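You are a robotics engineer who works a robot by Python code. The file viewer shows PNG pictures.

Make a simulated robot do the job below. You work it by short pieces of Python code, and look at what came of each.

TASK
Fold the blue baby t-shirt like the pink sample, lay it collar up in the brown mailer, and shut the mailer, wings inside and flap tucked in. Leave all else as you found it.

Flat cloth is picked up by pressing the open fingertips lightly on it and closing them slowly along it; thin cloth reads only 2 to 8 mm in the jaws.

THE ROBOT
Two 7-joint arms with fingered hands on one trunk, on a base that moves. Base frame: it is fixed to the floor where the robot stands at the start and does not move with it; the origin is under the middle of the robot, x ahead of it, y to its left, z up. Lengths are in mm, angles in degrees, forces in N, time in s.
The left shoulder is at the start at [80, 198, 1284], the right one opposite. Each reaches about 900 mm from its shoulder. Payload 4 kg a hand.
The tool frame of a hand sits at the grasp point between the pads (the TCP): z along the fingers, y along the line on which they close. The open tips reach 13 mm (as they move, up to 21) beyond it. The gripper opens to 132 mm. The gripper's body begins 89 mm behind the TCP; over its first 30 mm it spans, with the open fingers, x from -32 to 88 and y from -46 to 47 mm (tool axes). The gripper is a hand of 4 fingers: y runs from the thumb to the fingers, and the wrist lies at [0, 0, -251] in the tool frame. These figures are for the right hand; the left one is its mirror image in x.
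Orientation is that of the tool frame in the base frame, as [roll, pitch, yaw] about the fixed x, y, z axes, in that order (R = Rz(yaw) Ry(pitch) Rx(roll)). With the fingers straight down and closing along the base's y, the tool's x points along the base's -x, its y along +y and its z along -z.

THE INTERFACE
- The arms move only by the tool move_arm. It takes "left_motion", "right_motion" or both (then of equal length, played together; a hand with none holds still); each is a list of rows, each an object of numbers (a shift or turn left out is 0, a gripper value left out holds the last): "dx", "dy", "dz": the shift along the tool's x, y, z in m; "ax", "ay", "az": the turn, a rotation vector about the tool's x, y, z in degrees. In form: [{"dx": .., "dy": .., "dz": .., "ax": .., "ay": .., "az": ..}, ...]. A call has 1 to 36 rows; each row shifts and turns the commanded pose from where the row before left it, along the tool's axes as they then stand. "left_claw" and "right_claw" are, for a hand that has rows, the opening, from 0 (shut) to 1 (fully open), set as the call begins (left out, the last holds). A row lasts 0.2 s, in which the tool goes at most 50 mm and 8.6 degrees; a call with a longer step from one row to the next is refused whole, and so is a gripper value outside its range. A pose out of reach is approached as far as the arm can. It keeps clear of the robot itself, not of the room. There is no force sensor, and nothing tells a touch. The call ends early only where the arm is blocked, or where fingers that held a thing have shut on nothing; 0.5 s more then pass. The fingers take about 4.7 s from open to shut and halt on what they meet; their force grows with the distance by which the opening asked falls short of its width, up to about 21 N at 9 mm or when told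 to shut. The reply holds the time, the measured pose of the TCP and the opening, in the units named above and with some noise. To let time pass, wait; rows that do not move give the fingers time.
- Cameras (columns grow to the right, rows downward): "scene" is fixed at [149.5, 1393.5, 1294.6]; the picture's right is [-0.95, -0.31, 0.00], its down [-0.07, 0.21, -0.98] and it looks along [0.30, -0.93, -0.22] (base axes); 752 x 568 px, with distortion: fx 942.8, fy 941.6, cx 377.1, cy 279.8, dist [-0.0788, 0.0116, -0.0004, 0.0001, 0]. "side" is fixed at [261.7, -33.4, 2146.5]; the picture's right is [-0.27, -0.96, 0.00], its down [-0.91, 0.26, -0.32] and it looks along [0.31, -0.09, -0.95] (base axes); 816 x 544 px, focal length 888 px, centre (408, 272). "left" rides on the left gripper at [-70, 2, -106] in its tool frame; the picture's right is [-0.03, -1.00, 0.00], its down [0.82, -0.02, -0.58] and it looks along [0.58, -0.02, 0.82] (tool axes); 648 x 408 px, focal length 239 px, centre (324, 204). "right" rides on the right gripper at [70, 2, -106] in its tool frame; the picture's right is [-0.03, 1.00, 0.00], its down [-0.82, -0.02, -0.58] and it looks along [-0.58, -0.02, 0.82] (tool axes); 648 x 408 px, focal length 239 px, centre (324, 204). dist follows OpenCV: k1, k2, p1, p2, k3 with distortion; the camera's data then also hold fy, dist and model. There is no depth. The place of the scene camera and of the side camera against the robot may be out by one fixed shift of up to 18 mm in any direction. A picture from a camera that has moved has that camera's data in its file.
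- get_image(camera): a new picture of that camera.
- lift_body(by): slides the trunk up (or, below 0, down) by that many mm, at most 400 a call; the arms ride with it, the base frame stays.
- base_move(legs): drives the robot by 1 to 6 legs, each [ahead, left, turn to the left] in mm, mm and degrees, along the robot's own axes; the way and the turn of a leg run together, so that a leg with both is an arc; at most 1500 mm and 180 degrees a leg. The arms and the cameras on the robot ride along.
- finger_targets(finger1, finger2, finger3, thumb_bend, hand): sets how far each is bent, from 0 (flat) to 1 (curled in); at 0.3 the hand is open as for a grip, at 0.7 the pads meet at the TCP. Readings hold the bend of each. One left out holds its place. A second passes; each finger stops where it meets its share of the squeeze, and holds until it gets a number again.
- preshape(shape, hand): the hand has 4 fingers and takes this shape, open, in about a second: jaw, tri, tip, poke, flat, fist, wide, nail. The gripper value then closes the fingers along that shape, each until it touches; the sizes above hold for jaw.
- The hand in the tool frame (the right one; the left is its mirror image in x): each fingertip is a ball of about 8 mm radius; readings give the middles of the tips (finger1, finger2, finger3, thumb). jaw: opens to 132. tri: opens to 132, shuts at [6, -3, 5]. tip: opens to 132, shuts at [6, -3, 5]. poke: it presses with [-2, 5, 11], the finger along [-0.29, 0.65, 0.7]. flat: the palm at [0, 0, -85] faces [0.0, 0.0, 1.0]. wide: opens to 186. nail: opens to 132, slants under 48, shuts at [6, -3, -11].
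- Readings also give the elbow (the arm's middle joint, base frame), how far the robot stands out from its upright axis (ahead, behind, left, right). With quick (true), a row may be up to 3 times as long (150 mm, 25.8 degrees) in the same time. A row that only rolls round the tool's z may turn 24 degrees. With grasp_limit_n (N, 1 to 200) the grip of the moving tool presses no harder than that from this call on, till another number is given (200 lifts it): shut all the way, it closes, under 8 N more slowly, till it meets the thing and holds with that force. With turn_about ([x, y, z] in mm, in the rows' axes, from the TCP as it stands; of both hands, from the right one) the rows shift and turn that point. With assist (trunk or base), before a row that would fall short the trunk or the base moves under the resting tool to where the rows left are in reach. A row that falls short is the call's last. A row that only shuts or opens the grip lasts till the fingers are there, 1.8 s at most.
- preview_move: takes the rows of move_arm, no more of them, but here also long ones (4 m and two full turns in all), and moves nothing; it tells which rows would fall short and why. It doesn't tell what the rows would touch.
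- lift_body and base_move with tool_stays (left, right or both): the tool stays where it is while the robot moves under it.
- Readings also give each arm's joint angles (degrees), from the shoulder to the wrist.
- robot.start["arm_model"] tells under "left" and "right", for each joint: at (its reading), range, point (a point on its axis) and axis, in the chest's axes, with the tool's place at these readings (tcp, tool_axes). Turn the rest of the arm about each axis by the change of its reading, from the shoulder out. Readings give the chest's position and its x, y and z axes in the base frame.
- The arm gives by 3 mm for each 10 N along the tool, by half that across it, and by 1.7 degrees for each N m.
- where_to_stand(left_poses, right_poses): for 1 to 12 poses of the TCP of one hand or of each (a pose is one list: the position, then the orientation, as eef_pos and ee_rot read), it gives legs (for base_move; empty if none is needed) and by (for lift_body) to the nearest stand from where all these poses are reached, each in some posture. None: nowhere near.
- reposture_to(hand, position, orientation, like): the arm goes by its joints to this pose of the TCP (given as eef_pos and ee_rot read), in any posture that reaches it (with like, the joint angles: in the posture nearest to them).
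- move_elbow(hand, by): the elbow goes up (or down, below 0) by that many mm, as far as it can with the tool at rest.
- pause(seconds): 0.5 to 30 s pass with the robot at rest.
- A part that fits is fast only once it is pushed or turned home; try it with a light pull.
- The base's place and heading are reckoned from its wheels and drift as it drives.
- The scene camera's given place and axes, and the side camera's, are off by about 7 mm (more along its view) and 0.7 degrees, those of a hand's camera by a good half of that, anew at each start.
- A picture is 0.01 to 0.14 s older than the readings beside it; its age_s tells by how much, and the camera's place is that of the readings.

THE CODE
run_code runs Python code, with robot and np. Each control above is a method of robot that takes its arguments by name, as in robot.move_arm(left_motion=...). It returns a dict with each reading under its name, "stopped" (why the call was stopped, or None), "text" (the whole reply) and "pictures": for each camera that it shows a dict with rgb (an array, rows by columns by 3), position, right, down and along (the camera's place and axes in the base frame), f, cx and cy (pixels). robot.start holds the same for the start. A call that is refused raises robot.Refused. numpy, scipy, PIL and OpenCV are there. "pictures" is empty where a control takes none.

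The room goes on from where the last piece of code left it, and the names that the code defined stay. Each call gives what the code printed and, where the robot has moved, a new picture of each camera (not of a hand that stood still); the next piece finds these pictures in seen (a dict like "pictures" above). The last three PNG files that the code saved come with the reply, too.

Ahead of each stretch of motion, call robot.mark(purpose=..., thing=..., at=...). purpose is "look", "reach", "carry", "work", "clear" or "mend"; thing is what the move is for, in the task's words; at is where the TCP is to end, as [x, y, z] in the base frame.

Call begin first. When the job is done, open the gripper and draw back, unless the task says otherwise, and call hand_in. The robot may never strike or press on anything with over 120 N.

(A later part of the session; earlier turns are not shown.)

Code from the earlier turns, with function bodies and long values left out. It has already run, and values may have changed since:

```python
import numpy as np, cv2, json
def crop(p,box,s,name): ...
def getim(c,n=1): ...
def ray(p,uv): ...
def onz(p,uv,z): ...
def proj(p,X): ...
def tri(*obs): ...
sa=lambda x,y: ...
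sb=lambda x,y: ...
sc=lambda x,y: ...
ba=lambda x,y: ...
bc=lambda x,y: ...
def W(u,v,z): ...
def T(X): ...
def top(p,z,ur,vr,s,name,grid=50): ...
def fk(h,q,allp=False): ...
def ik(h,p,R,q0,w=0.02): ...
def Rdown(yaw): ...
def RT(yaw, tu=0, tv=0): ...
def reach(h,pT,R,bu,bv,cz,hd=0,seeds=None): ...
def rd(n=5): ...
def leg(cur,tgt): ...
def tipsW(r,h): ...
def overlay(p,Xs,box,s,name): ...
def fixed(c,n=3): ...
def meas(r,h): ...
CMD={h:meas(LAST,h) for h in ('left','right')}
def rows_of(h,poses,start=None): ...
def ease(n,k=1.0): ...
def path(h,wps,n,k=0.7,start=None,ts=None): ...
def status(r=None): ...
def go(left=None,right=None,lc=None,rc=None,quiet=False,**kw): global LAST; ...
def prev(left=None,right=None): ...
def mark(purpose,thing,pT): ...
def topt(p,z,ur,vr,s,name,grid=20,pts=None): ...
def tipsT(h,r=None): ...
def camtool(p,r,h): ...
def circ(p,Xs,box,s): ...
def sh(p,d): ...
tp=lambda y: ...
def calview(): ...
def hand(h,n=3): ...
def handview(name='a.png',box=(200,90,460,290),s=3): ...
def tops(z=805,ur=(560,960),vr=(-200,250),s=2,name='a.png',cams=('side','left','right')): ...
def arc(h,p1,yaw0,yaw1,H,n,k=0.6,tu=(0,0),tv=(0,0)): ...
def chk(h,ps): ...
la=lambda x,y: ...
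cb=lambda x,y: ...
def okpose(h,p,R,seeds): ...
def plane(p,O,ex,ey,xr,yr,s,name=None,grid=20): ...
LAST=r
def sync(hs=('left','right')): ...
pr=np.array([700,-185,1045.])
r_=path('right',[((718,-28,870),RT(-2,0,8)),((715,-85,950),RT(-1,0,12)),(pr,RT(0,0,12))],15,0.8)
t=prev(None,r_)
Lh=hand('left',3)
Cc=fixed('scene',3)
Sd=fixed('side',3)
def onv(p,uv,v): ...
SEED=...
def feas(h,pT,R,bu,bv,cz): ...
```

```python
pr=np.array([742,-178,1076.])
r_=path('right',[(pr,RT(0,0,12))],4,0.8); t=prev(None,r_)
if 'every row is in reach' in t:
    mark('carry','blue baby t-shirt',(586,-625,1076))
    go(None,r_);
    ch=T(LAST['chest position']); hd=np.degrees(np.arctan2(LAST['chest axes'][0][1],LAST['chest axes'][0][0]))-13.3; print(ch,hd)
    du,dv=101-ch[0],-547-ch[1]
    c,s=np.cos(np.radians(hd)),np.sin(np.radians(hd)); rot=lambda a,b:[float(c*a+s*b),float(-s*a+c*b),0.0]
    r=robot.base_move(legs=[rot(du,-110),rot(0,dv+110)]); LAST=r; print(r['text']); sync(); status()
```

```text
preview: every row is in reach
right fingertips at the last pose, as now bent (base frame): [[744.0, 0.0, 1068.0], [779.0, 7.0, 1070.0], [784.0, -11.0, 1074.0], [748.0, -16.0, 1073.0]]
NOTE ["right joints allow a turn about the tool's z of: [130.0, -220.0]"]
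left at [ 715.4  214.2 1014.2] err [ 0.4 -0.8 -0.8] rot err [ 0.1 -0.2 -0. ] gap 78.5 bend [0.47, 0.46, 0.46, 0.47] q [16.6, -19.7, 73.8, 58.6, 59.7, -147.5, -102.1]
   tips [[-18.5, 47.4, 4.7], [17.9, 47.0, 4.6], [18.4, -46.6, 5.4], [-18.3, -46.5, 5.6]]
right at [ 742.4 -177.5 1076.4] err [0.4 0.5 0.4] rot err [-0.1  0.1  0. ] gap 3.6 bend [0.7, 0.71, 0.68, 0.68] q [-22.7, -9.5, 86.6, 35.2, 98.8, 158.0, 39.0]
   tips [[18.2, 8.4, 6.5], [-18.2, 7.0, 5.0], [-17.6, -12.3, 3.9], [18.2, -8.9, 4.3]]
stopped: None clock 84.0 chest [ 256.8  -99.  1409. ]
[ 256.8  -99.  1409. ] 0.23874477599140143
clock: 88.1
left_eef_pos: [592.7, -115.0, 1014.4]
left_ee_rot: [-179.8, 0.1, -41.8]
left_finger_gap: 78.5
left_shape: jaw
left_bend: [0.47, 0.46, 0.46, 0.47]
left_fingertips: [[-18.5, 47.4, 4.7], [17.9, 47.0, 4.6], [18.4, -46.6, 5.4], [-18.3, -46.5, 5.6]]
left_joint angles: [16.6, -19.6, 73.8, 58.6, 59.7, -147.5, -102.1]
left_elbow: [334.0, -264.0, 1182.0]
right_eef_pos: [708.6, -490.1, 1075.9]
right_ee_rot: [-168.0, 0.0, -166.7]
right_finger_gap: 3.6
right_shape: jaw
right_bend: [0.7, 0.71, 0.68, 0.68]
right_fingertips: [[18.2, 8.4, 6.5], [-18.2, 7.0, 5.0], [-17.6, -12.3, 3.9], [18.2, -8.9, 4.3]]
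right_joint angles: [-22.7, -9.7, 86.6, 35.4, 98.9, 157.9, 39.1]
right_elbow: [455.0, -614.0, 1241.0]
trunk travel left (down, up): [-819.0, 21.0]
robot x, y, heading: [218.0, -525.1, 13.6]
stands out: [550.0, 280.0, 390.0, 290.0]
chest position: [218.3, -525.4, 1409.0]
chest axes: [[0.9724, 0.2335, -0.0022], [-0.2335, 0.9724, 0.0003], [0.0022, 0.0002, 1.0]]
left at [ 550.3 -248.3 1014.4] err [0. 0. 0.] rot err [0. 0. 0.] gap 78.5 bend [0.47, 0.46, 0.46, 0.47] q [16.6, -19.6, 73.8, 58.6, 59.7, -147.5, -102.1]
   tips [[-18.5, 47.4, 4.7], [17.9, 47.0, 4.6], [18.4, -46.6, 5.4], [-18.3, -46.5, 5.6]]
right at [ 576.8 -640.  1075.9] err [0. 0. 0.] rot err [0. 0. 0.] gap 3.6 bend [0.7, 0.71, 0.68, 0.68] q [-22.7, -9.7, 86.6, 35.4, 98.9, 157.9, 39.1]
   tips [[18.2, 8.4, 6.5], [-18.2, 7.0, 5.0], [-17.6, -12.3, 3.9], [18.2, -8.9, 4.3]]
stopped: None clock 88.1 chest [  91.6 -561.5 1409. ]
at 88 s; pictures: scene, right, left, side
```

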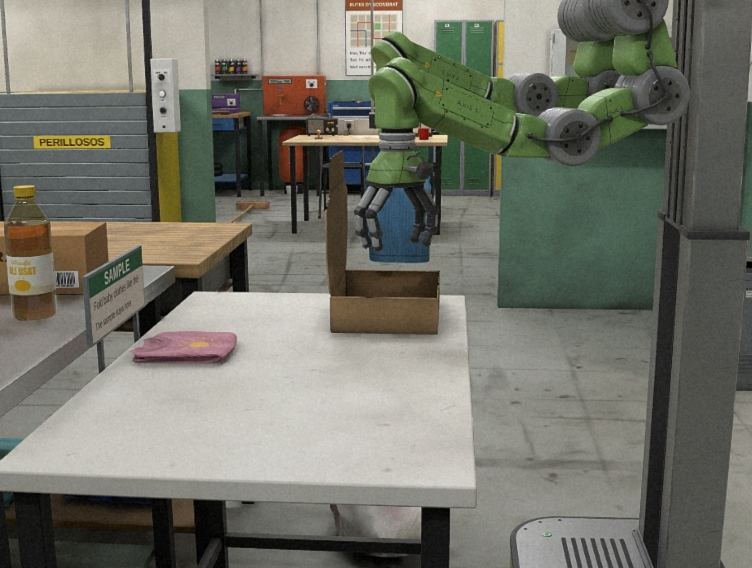

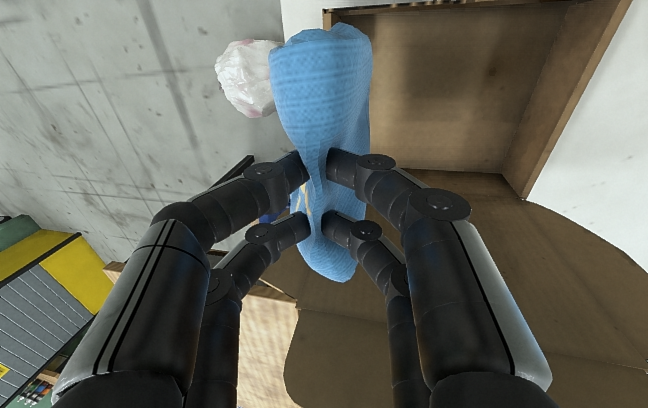

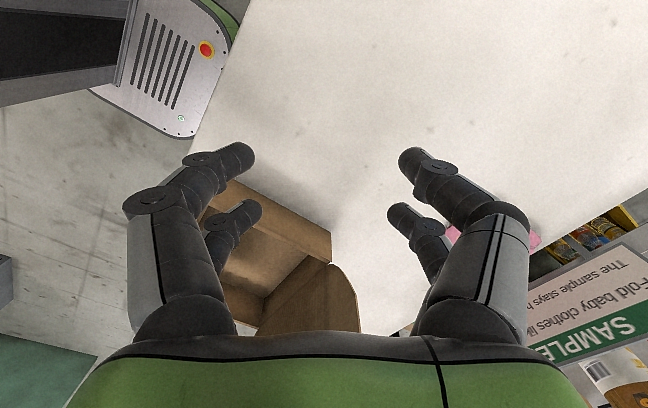

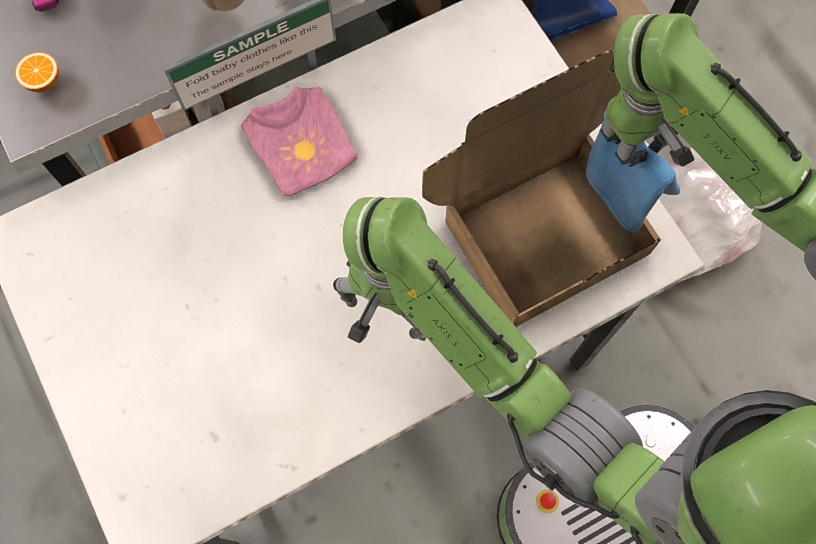

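```python
Lh=hand('left',4); Rh=hand('right',4); Sd=getim('side',4); Cc=getim('scene',4)
crop(Rh,(300,0,648,290),4,'a.png'); crop(Lh,(180,160,400,345),6,'b.png'); crop(Sd,(560,90,700,260),7,'c.png')
```

```text
at 90 s; pictures: a.png, b.png, c.png
```

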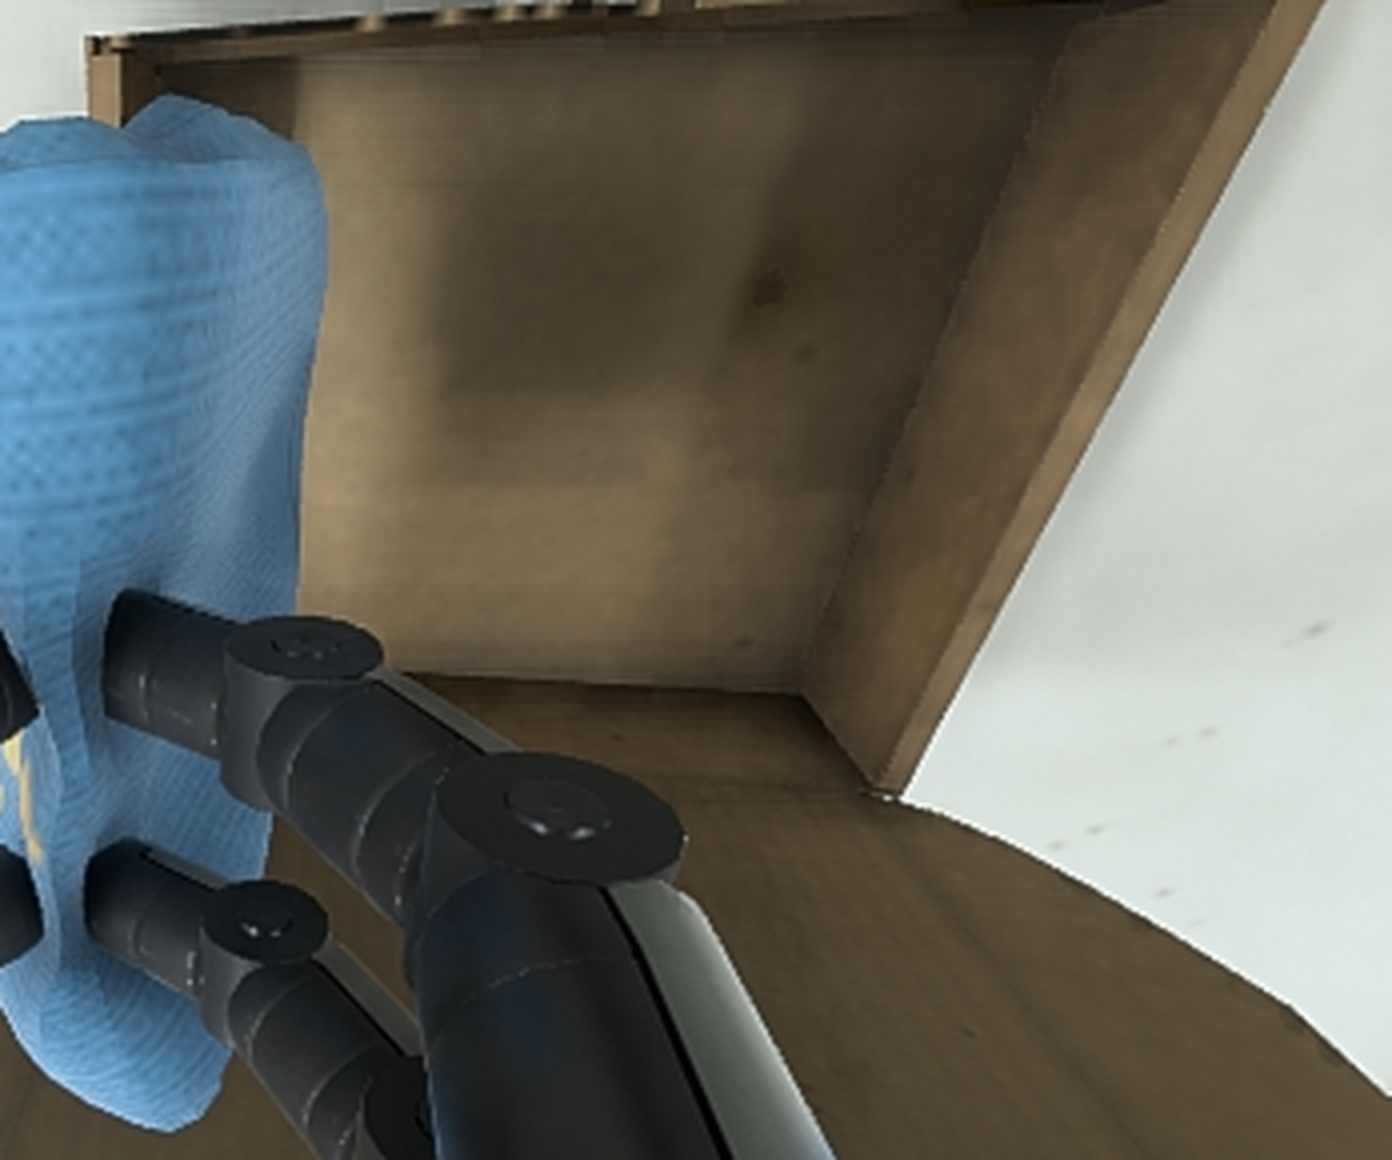

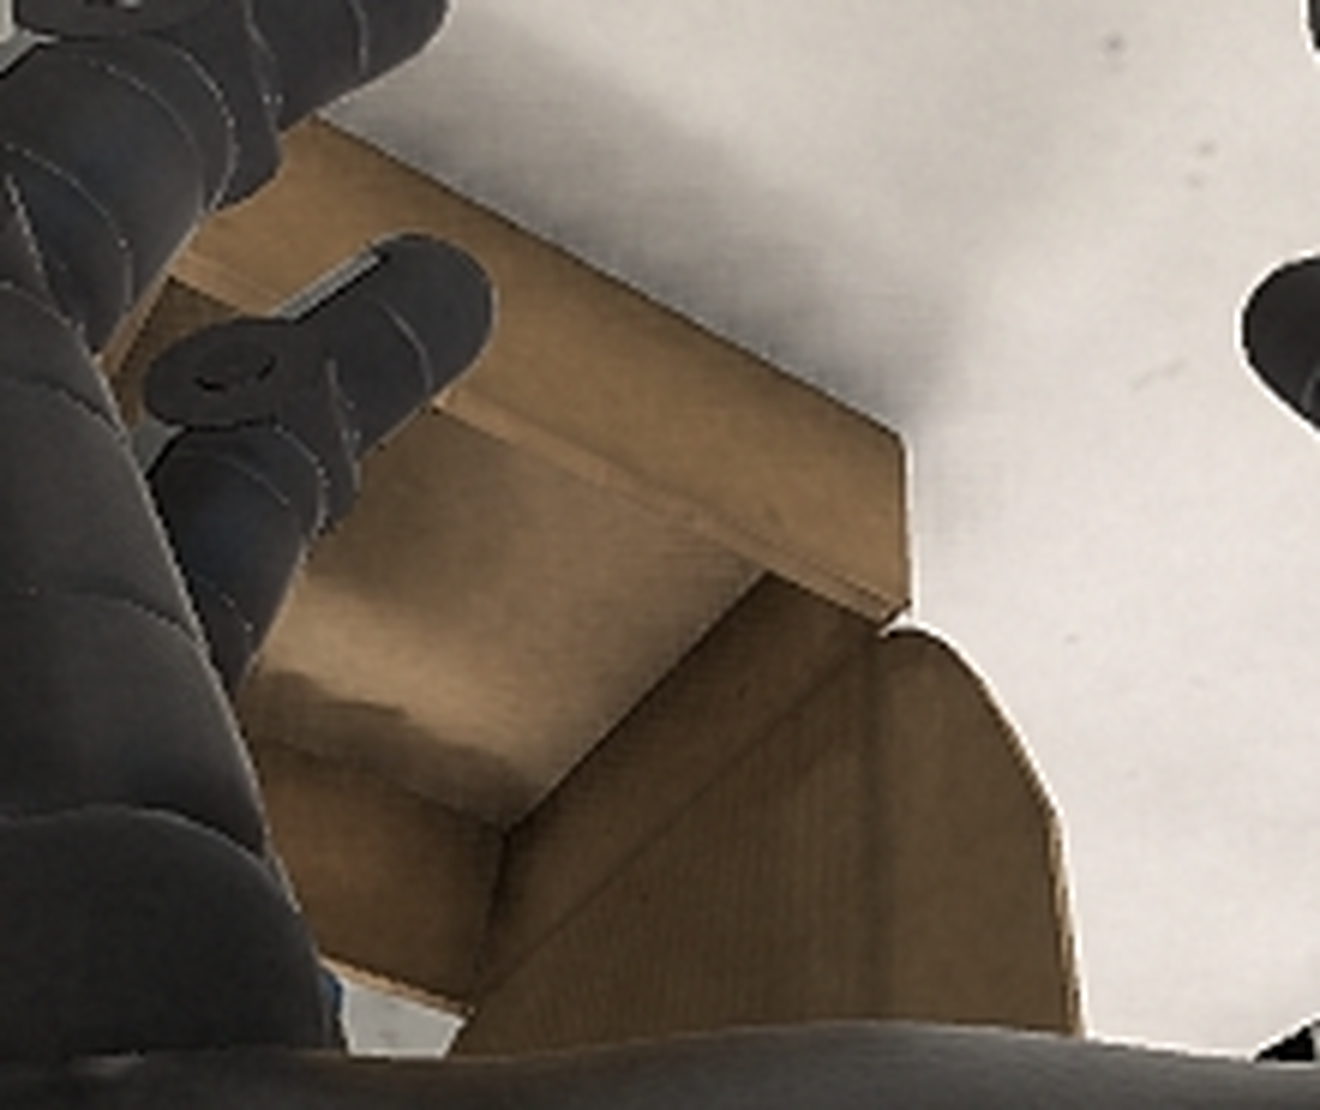

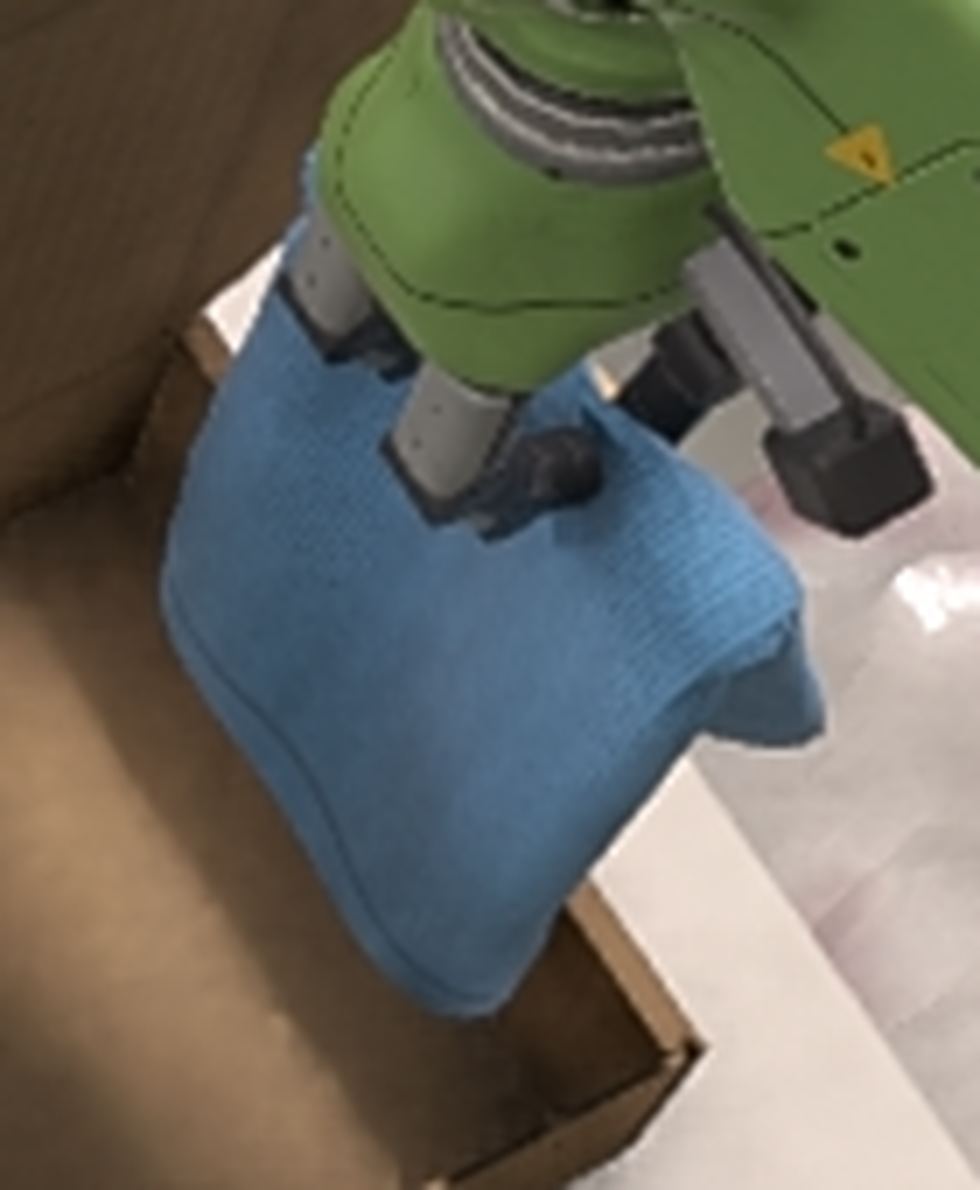

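```python
ra=lambda x,y:(300+x/4,y/4); lb=lambda x,y:(180+x/6,160+y/6); sc_=lambda x,y:(560+x/7,90+y/7)
print('BL top outer',T(tri((Rh,ra(902,797)),(Lh,lb(908,603)))[0]),T(onz(Rh,ra(902,797),869)),T(onz(Lh,lb(908,603),869)))
print('BL top inner',T(onz(Rh,ra(872,790),869)),T(onz(Lh,lb(880,624),869)))
print('BL bottom outer',T(onz(Lh,lb(903,436),801.5)),'BL floor',T(onz(Rh,ra(803,695),804.5)),'FL floor',T(onz(Rh,ra(1070,25),804.5)))
print('BR floor',T(onz(Lh,lb(507,833),804.5)),'BR top inner',T(onz(Lh,lb(470,1005),869)))
print('FR top outer',T(onz(Rh,ra(85,37),869)),'inner',T(onz(Rh,ra(120,52),869)),'front edge',T(onz(Rh,ra(600,8),869)))
print('left wall outer',T(onz(Rh,ra(1325,2),869)),'inner',T(onz(Rh,ra(1275,2),869)),'FL top inner',T(onz(Lh,lb(172,276),869)))
print('--- fixed cameras, no offset')
for nm,uv in [('FR outer',sc_(703,1048)),('BR outer',sc_(203,315)),('FL outer',ba(466,1140)),('BL outer',ba(192,703))]: print(nm,T(onz(Sd,uv,869)))
print('tip (thumb) side view',T(onz(Sd,sc_(565,465),1072)),tipsT('right'))
for z in (890,):
    print('hem',T(onz(Sd,sc_(480,1015),z)),T(onz(Sd,sc_(330,880),z)),T(onz(Sd,sc_(165,610),z)))
crop(Cc,(320,140,460,345),6,'a.png')
print(onv(Cc,(369,261),-630),onv(Cc,(428,261),-630))
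```

```text
BL top outer [ 687.2 -416.3  868.7] [ 686.8 -416.6  869. ] [ 687.3 -416.1  869. ]
BL top inner [ 685.1 -425.9  869. ] [ 686.3 -427.   869. ]
BL bottom outer [ 689.  -417.9  801.5] BL floor [ 684.2 -424.3  804.5] FL floor [ 488.8 -432.   804.5]
BR floor [ 688.2 -665.1  804.5] BR top inner [ 689.2 -666.3  869. ]
FR top outer [ 485.3 -680.5  869. ] inner [ 488.7 -671.5  869. ] front edge [ 485.  -559.4  869. ]
left wall outer [ 490.2 -419.7  869. ] inner [ 489.8 -428.4  869. ] FL top inner [ 493.2 -427.8  869. ]
--- fixed cameras, no offset
FR outer [ 484.7 -668.2  869. ]
BR outer [ 689.4 -669.3  869. ]
FL outer [ 488.9 -412.   869. ]
BL outer [ 692.2 -410.3  869. ]
tip (thumb) side view [ 558.7 -620.9 1072. ] [[ 558.6 -633.1 1067.8]
 [ 595.  -634.2 1069.6]
 [ 594.4 -652.8 1074.6]
 [ 558.6 -649.6 1073.5]]
hem [ 510.5 -620.8  890. ] [ 552.8 -609.6  890. ] [ 624.8 -613.   890. ]
[ 643.7 -630.   895.7] [ 518.7 -630.   897.8]
at 90 s; pictures: a.png
```

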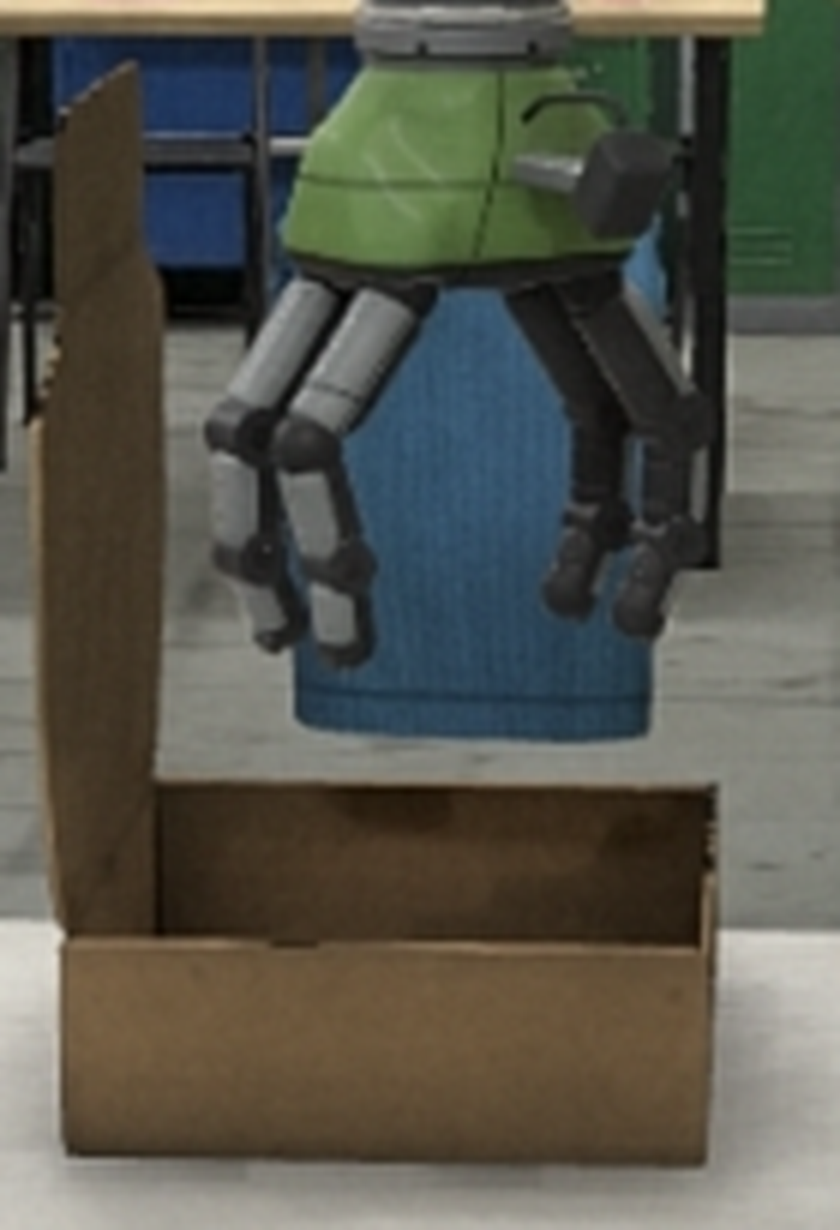

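```python
OFF=W(-2,-9,0)
pr=np.array([590,-634,992.])
r_=path('right',[((588,-618,1045),RT(1,0,14)),((590,-620,1016),RT(1,0,16)),(pr,RT(1,0,18))],9,0.7)
t=prev(None,r_)
if 'every row is in reach' in t:
    mark('carry','blue baby t-shirt',pr)
    go(None,r_);
    crop(getim('side',3),(500,90,700,300),5,'a.png')
```

```text
preview: every row is in reach
right fingertips at the last pose, as now bent (base frame): [[701.0, -480.0, 984.0], [736.0, -472.0, 985.0], [740.0, -489.0, 992.0], [705.0, -495.0, 990.0]]
NOTE ["right joints allow a turn about the tool's z of: [140.0, -240.0]"]
left at [ 550.1 -247.  1014.2] err [-0.2  1.3 -0.2] rot err [-0.1 -0.1 -0. ] gap 78.5 bend [0.47, 0.46, 0.46, 0.47] q [16.6, -19.6, 73.7, 58.7, 59.6, -147.4, -102.2]
   tips [[-18.5, 47.4, 4.7], [17.9, 47.0, 4.6], [18.4, -46.6, 5.4], [-18.3, -46.5, 5.6]]
right at [ 589.7 -633.   992. ] err [-0.3  1.   0. ] rot err [ 0.2  0.1 -0.3] gap 3.6 bend [0.7, 0.71, 0.68, 0.68] q [-25.4, -2.3, 65.1, 40.6, 106.8, 143.0, 53.8]
   tips [[18.2, 8.4, 6.5], [-18.2, 6.4, 4.6], [-17.6, -12.3, 3.9], [18.2, -8.9, 4.3]]
stopped: None clock 92.2 chest [  91.4 -560.  1409.6]
at 92 s; pictures: scene, right, side, a.png
```

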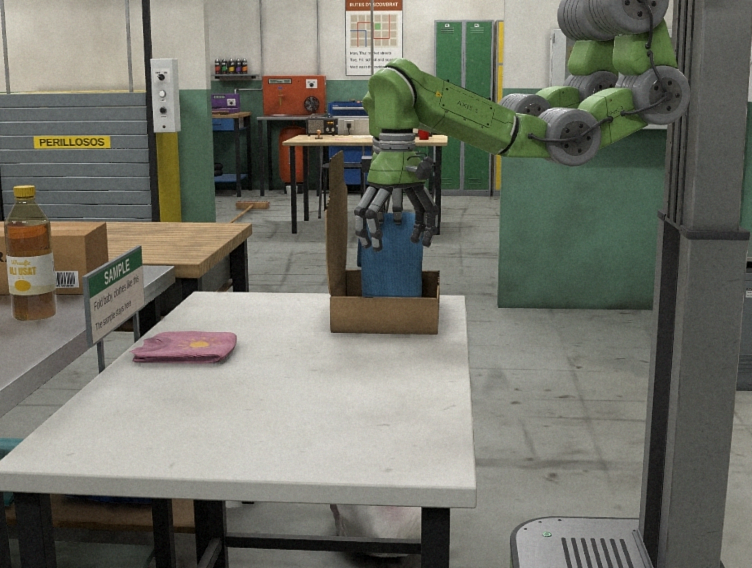

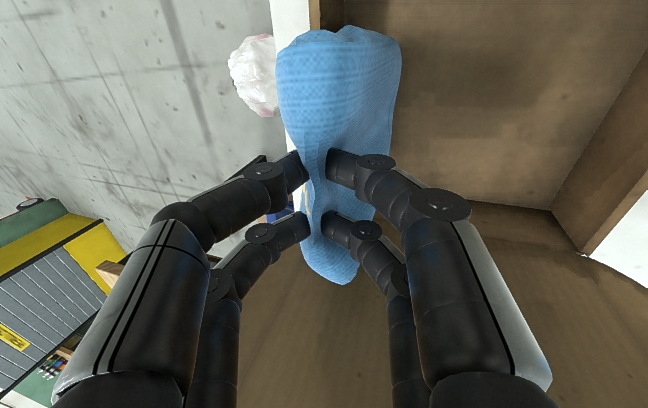

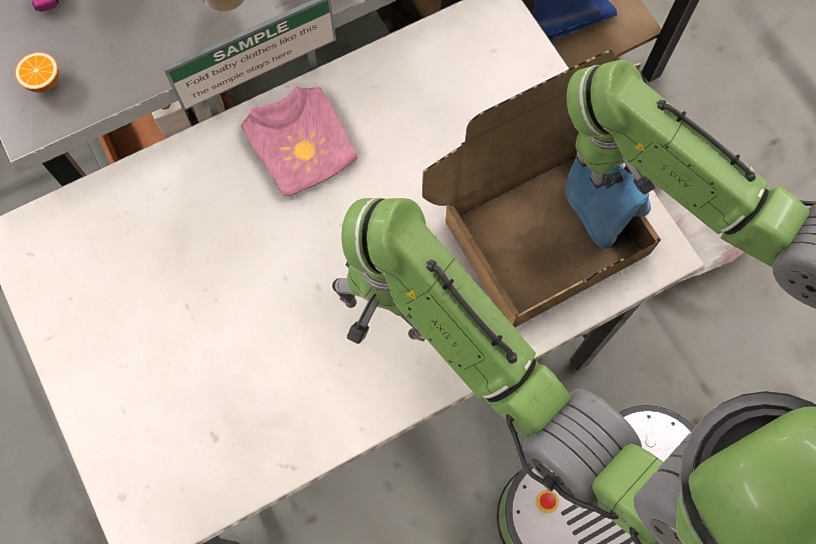

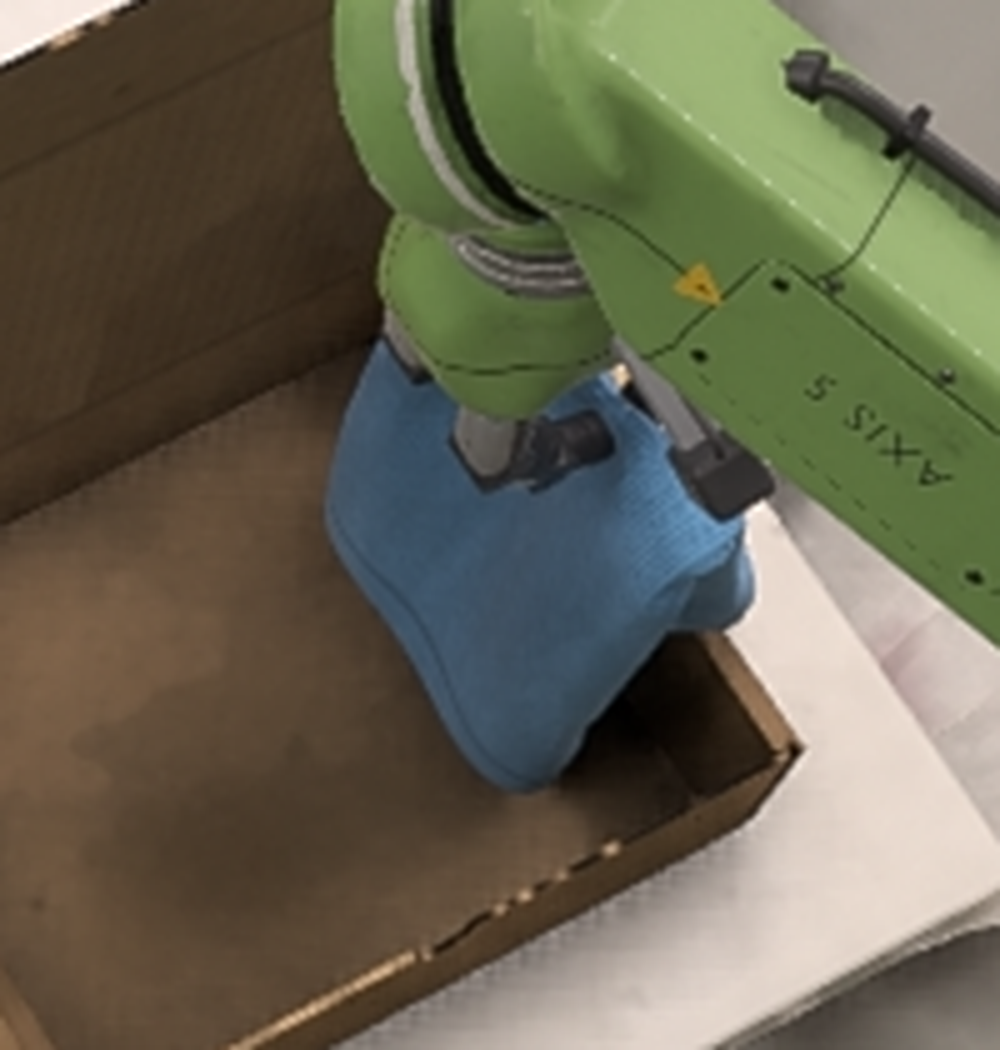

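```python
Sd=fixed('side',2); print(T(onz(Sd,(604,248),812)),T(onz(Sd,(566,194),812)))
r1=path('right',[((590,-650,983),RT(1,0,20))],3,1)
r2=path('right',[((590,-612,974),RT(1,0,20)),((590,-560,936),RT(1,0,18)),((590,-516,886),RT(1,0,10)),((590,-491,848),RT(1,0,2)),((590,-490,832),RT(1,0,0))],16,0.6,start=r1[-1])
r_=r1+r2
l=path('left',[((645,-232,1080),RT(-268))],12,0.8); l=l+[l[-1]]*(len(r_)-len(l))
t=prev(l,r_)
if 'every row is in reach' in t:
    mark('carry','blue baby t-shirt',r_[-1][0])
    go(l,r_,24/132);
    crop(getim('side',3),(430,120,680,340),5,'a.png'); topt(hand('right'),815,(470,710),(-690,-400),4,'b.png',20,tipsT('right'))
```

```text
[ 525.3 -615.8  812. ] [ 634.6 -612.8  812. ]
preview: every row is in reach
left fingertips at the last pose, as now bent (base frame): [[630.0, -71.0, 1075.0], [640.0, -106.0, 1075.0], [730.0, -81.0, 1075.0], [721.0, -46.0, 1075.0]]
right fingertips at the last pose, as now bent (base frame): [[667.0, -338.0, 826.0], [703.0, -331.0, 827.0], [707.0, -348.0, 828.0], [671.0, -354.0, 827.0]]
NOTE ["left joints allow a turn about the tool's z of: [50.0, -320.0]", "right joints allow a turn about the tool's z of: [80.0, -270.0]"]
left at [ 644.7 -230.8 1079.8] err [-0.3  1.2 -0.2] rot err [-0.2  0.1 -0.1] gap 23.8 bend [0.63, 0.63, 0.63, 0.63] q [15.3, 8.9, 69.6, 35.2, 62.2, -150.4, -131.4]
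   tips [[-17.9, 19.6, 4.7], [17.9, 20.1, 4.7], [17.5, -20.1, 5.0], [-18.5, -20.6, 5.1]]
right at [ 590.3 -489.7  832.1] err [0.3 0.3 0.1] rot err [-0.2 -0.  -0.2] gap 3.6 bend [0.7, 0.71, 0.69, 0.68] q [-32.5, 19.6, 22.9, 42.1, 148.2, 101.9, 90.3]
   tips [[18.2, 8.4, 6.5], [-18.5, 7.1, 4.7], [-17.6, -12.3, 3.9], [18.2, -8.9, 4.3]]
stopped: None clock 97.4 chest [  92.3 -559.4 1407.4]
at 97 s; pictures: scene, right, left, side, a.png, b.png
```

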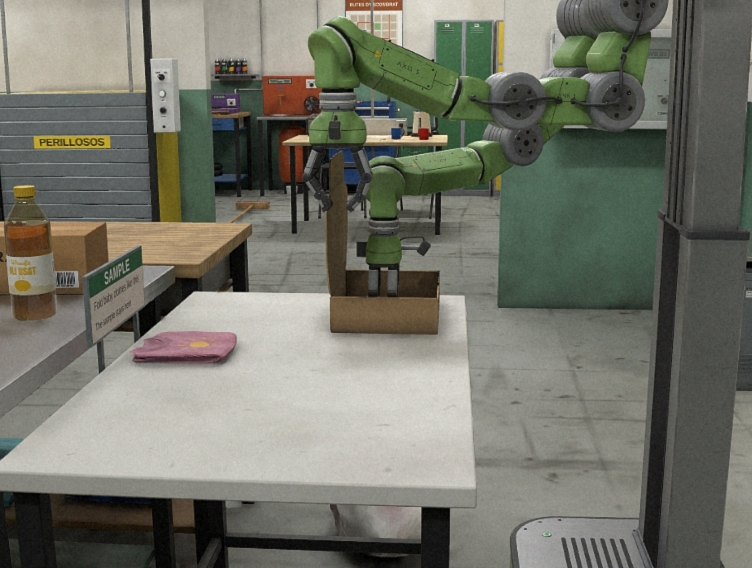

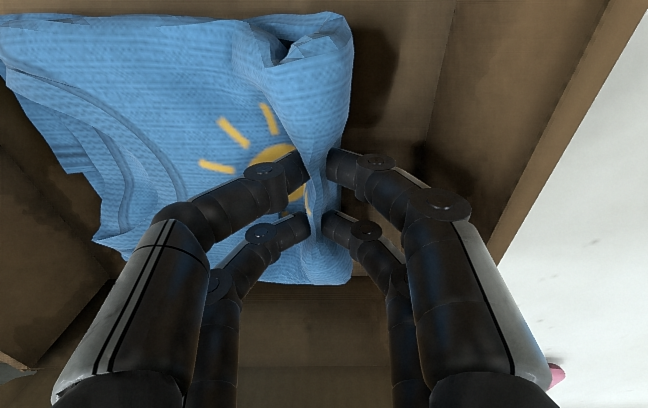

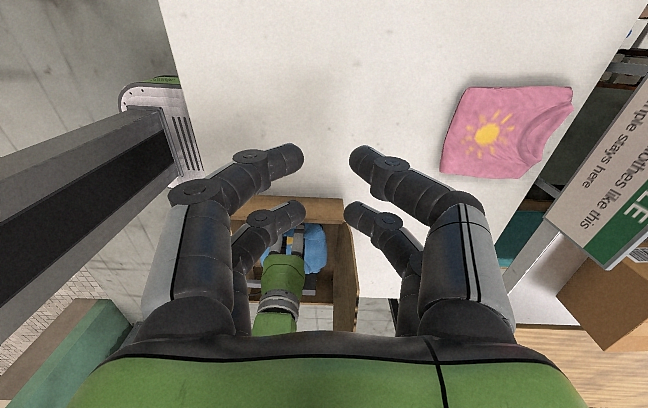

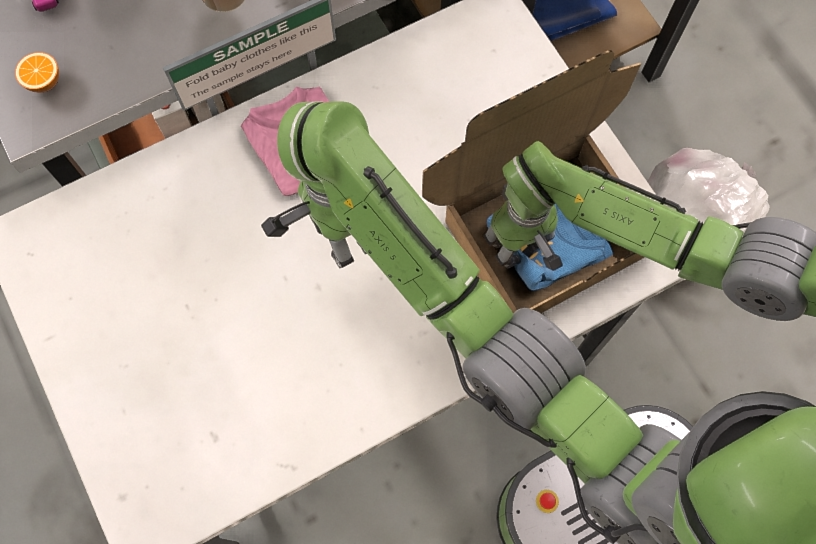

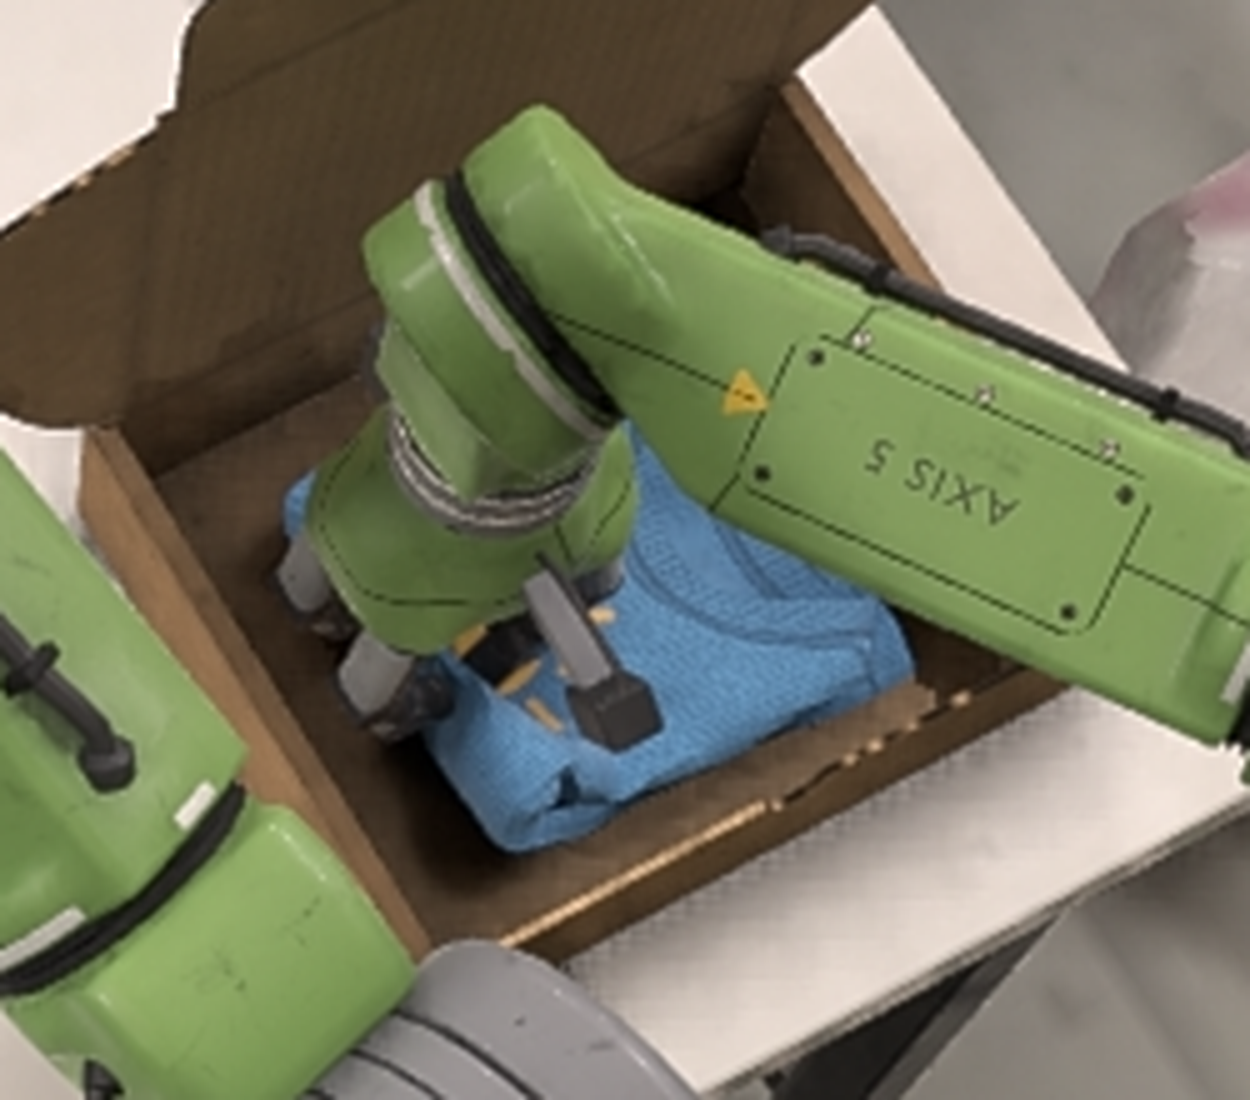

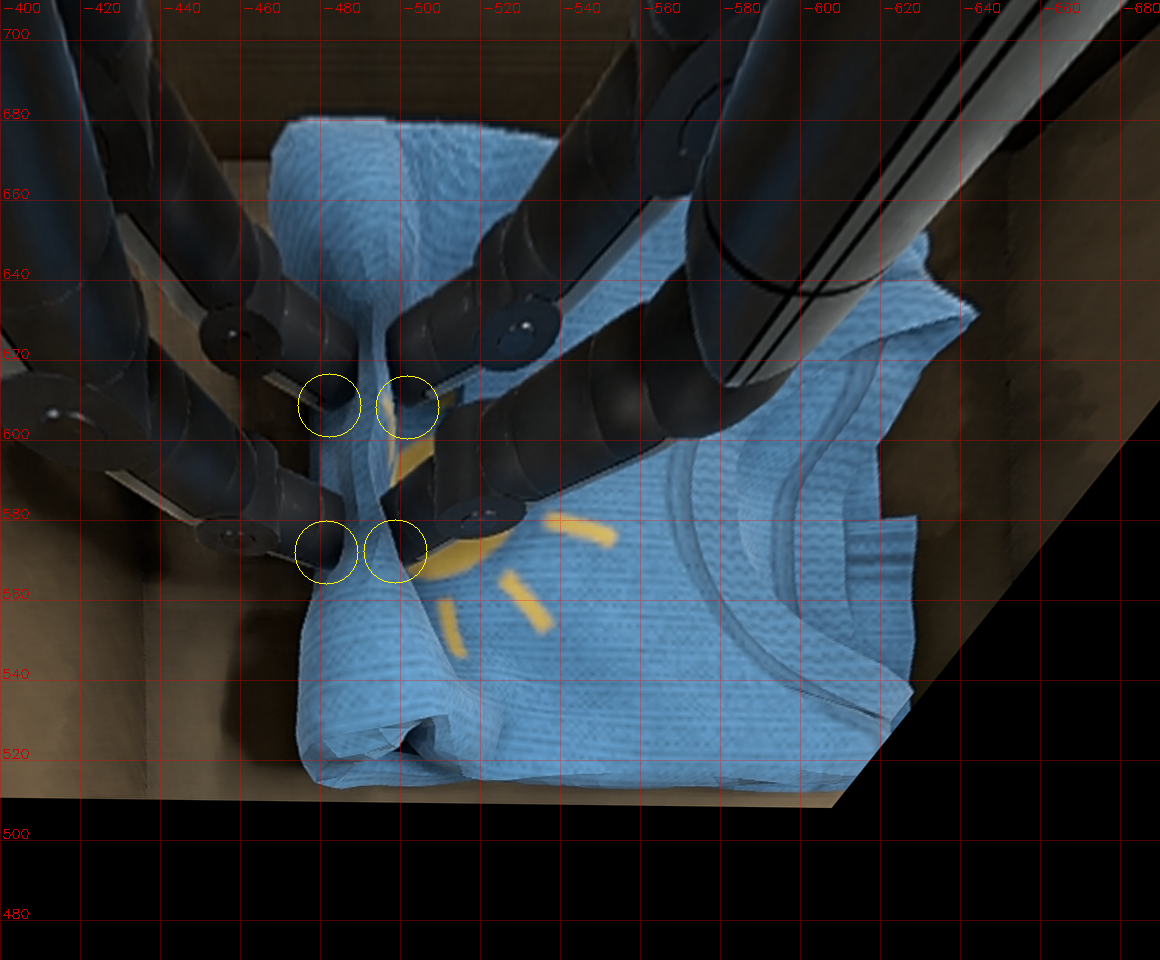

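```python
r_=[CMD['right']]+path('right',[((590,-487,840),RT(1,0,-2)),((590,-478,856),RT(1,0,-5)),((589,-488,905),RT(22,0,0))],9,0.5,ts=[0.28,0.55,1])
chk('right',r_)
mark('clear','blue baby t-shirt',r_[-1][0])
go(None,r_,None,16/132);
crop(getim('side',3),(430,120,680,340),5,'a.png'); topt(hand('right'),820,(470,710),(-690,-400),4,'b.png',20,tipsT('right'))
```

```text
right 10 max step 13.4 max turn 6.4
NOTE ["right joints allow a turn about the tool's z of: [110.0, -240.0]"]
left at [ 644.  -230.8 1080.6] err [-1.   1.2  0.6] rot err [-0.2  0.1 -0.1] gap 23.8 bend [0.63, 0.63, 0.63, 0.63] q [15.3, 8.8, 69.8, 35.1, 62.4, -150.5, -131.3]
   tips [[-17.9, 19.6, 4.7], [17.9, 20.1, 4.7], [17.5, -20.1, 5.0], [-18.5, -20.6, 5.1]]
right at [ 588.1 -488.3  905.3] err [-0.9 -0.3  0.3] rot err [ 0.1  0.  -0.3] gap 17.5 bend [0.66, 0.65, 0.65, 0.64] q [-32.6, 12.7, 36.8, 46.5, 140.3, 118.0, 61.3]
   tips [[17.5, 14.6, 5.2], [-18.4, 16.4, 5.1], [-18.1, -16.5, 4.8], [18.1, -15.3, 5.3]]
stopped: None clock 100.5 chest [  92.  -559.6 1407.4]
at 101 s; pictures: scene, right, side, a.png, b.png
```

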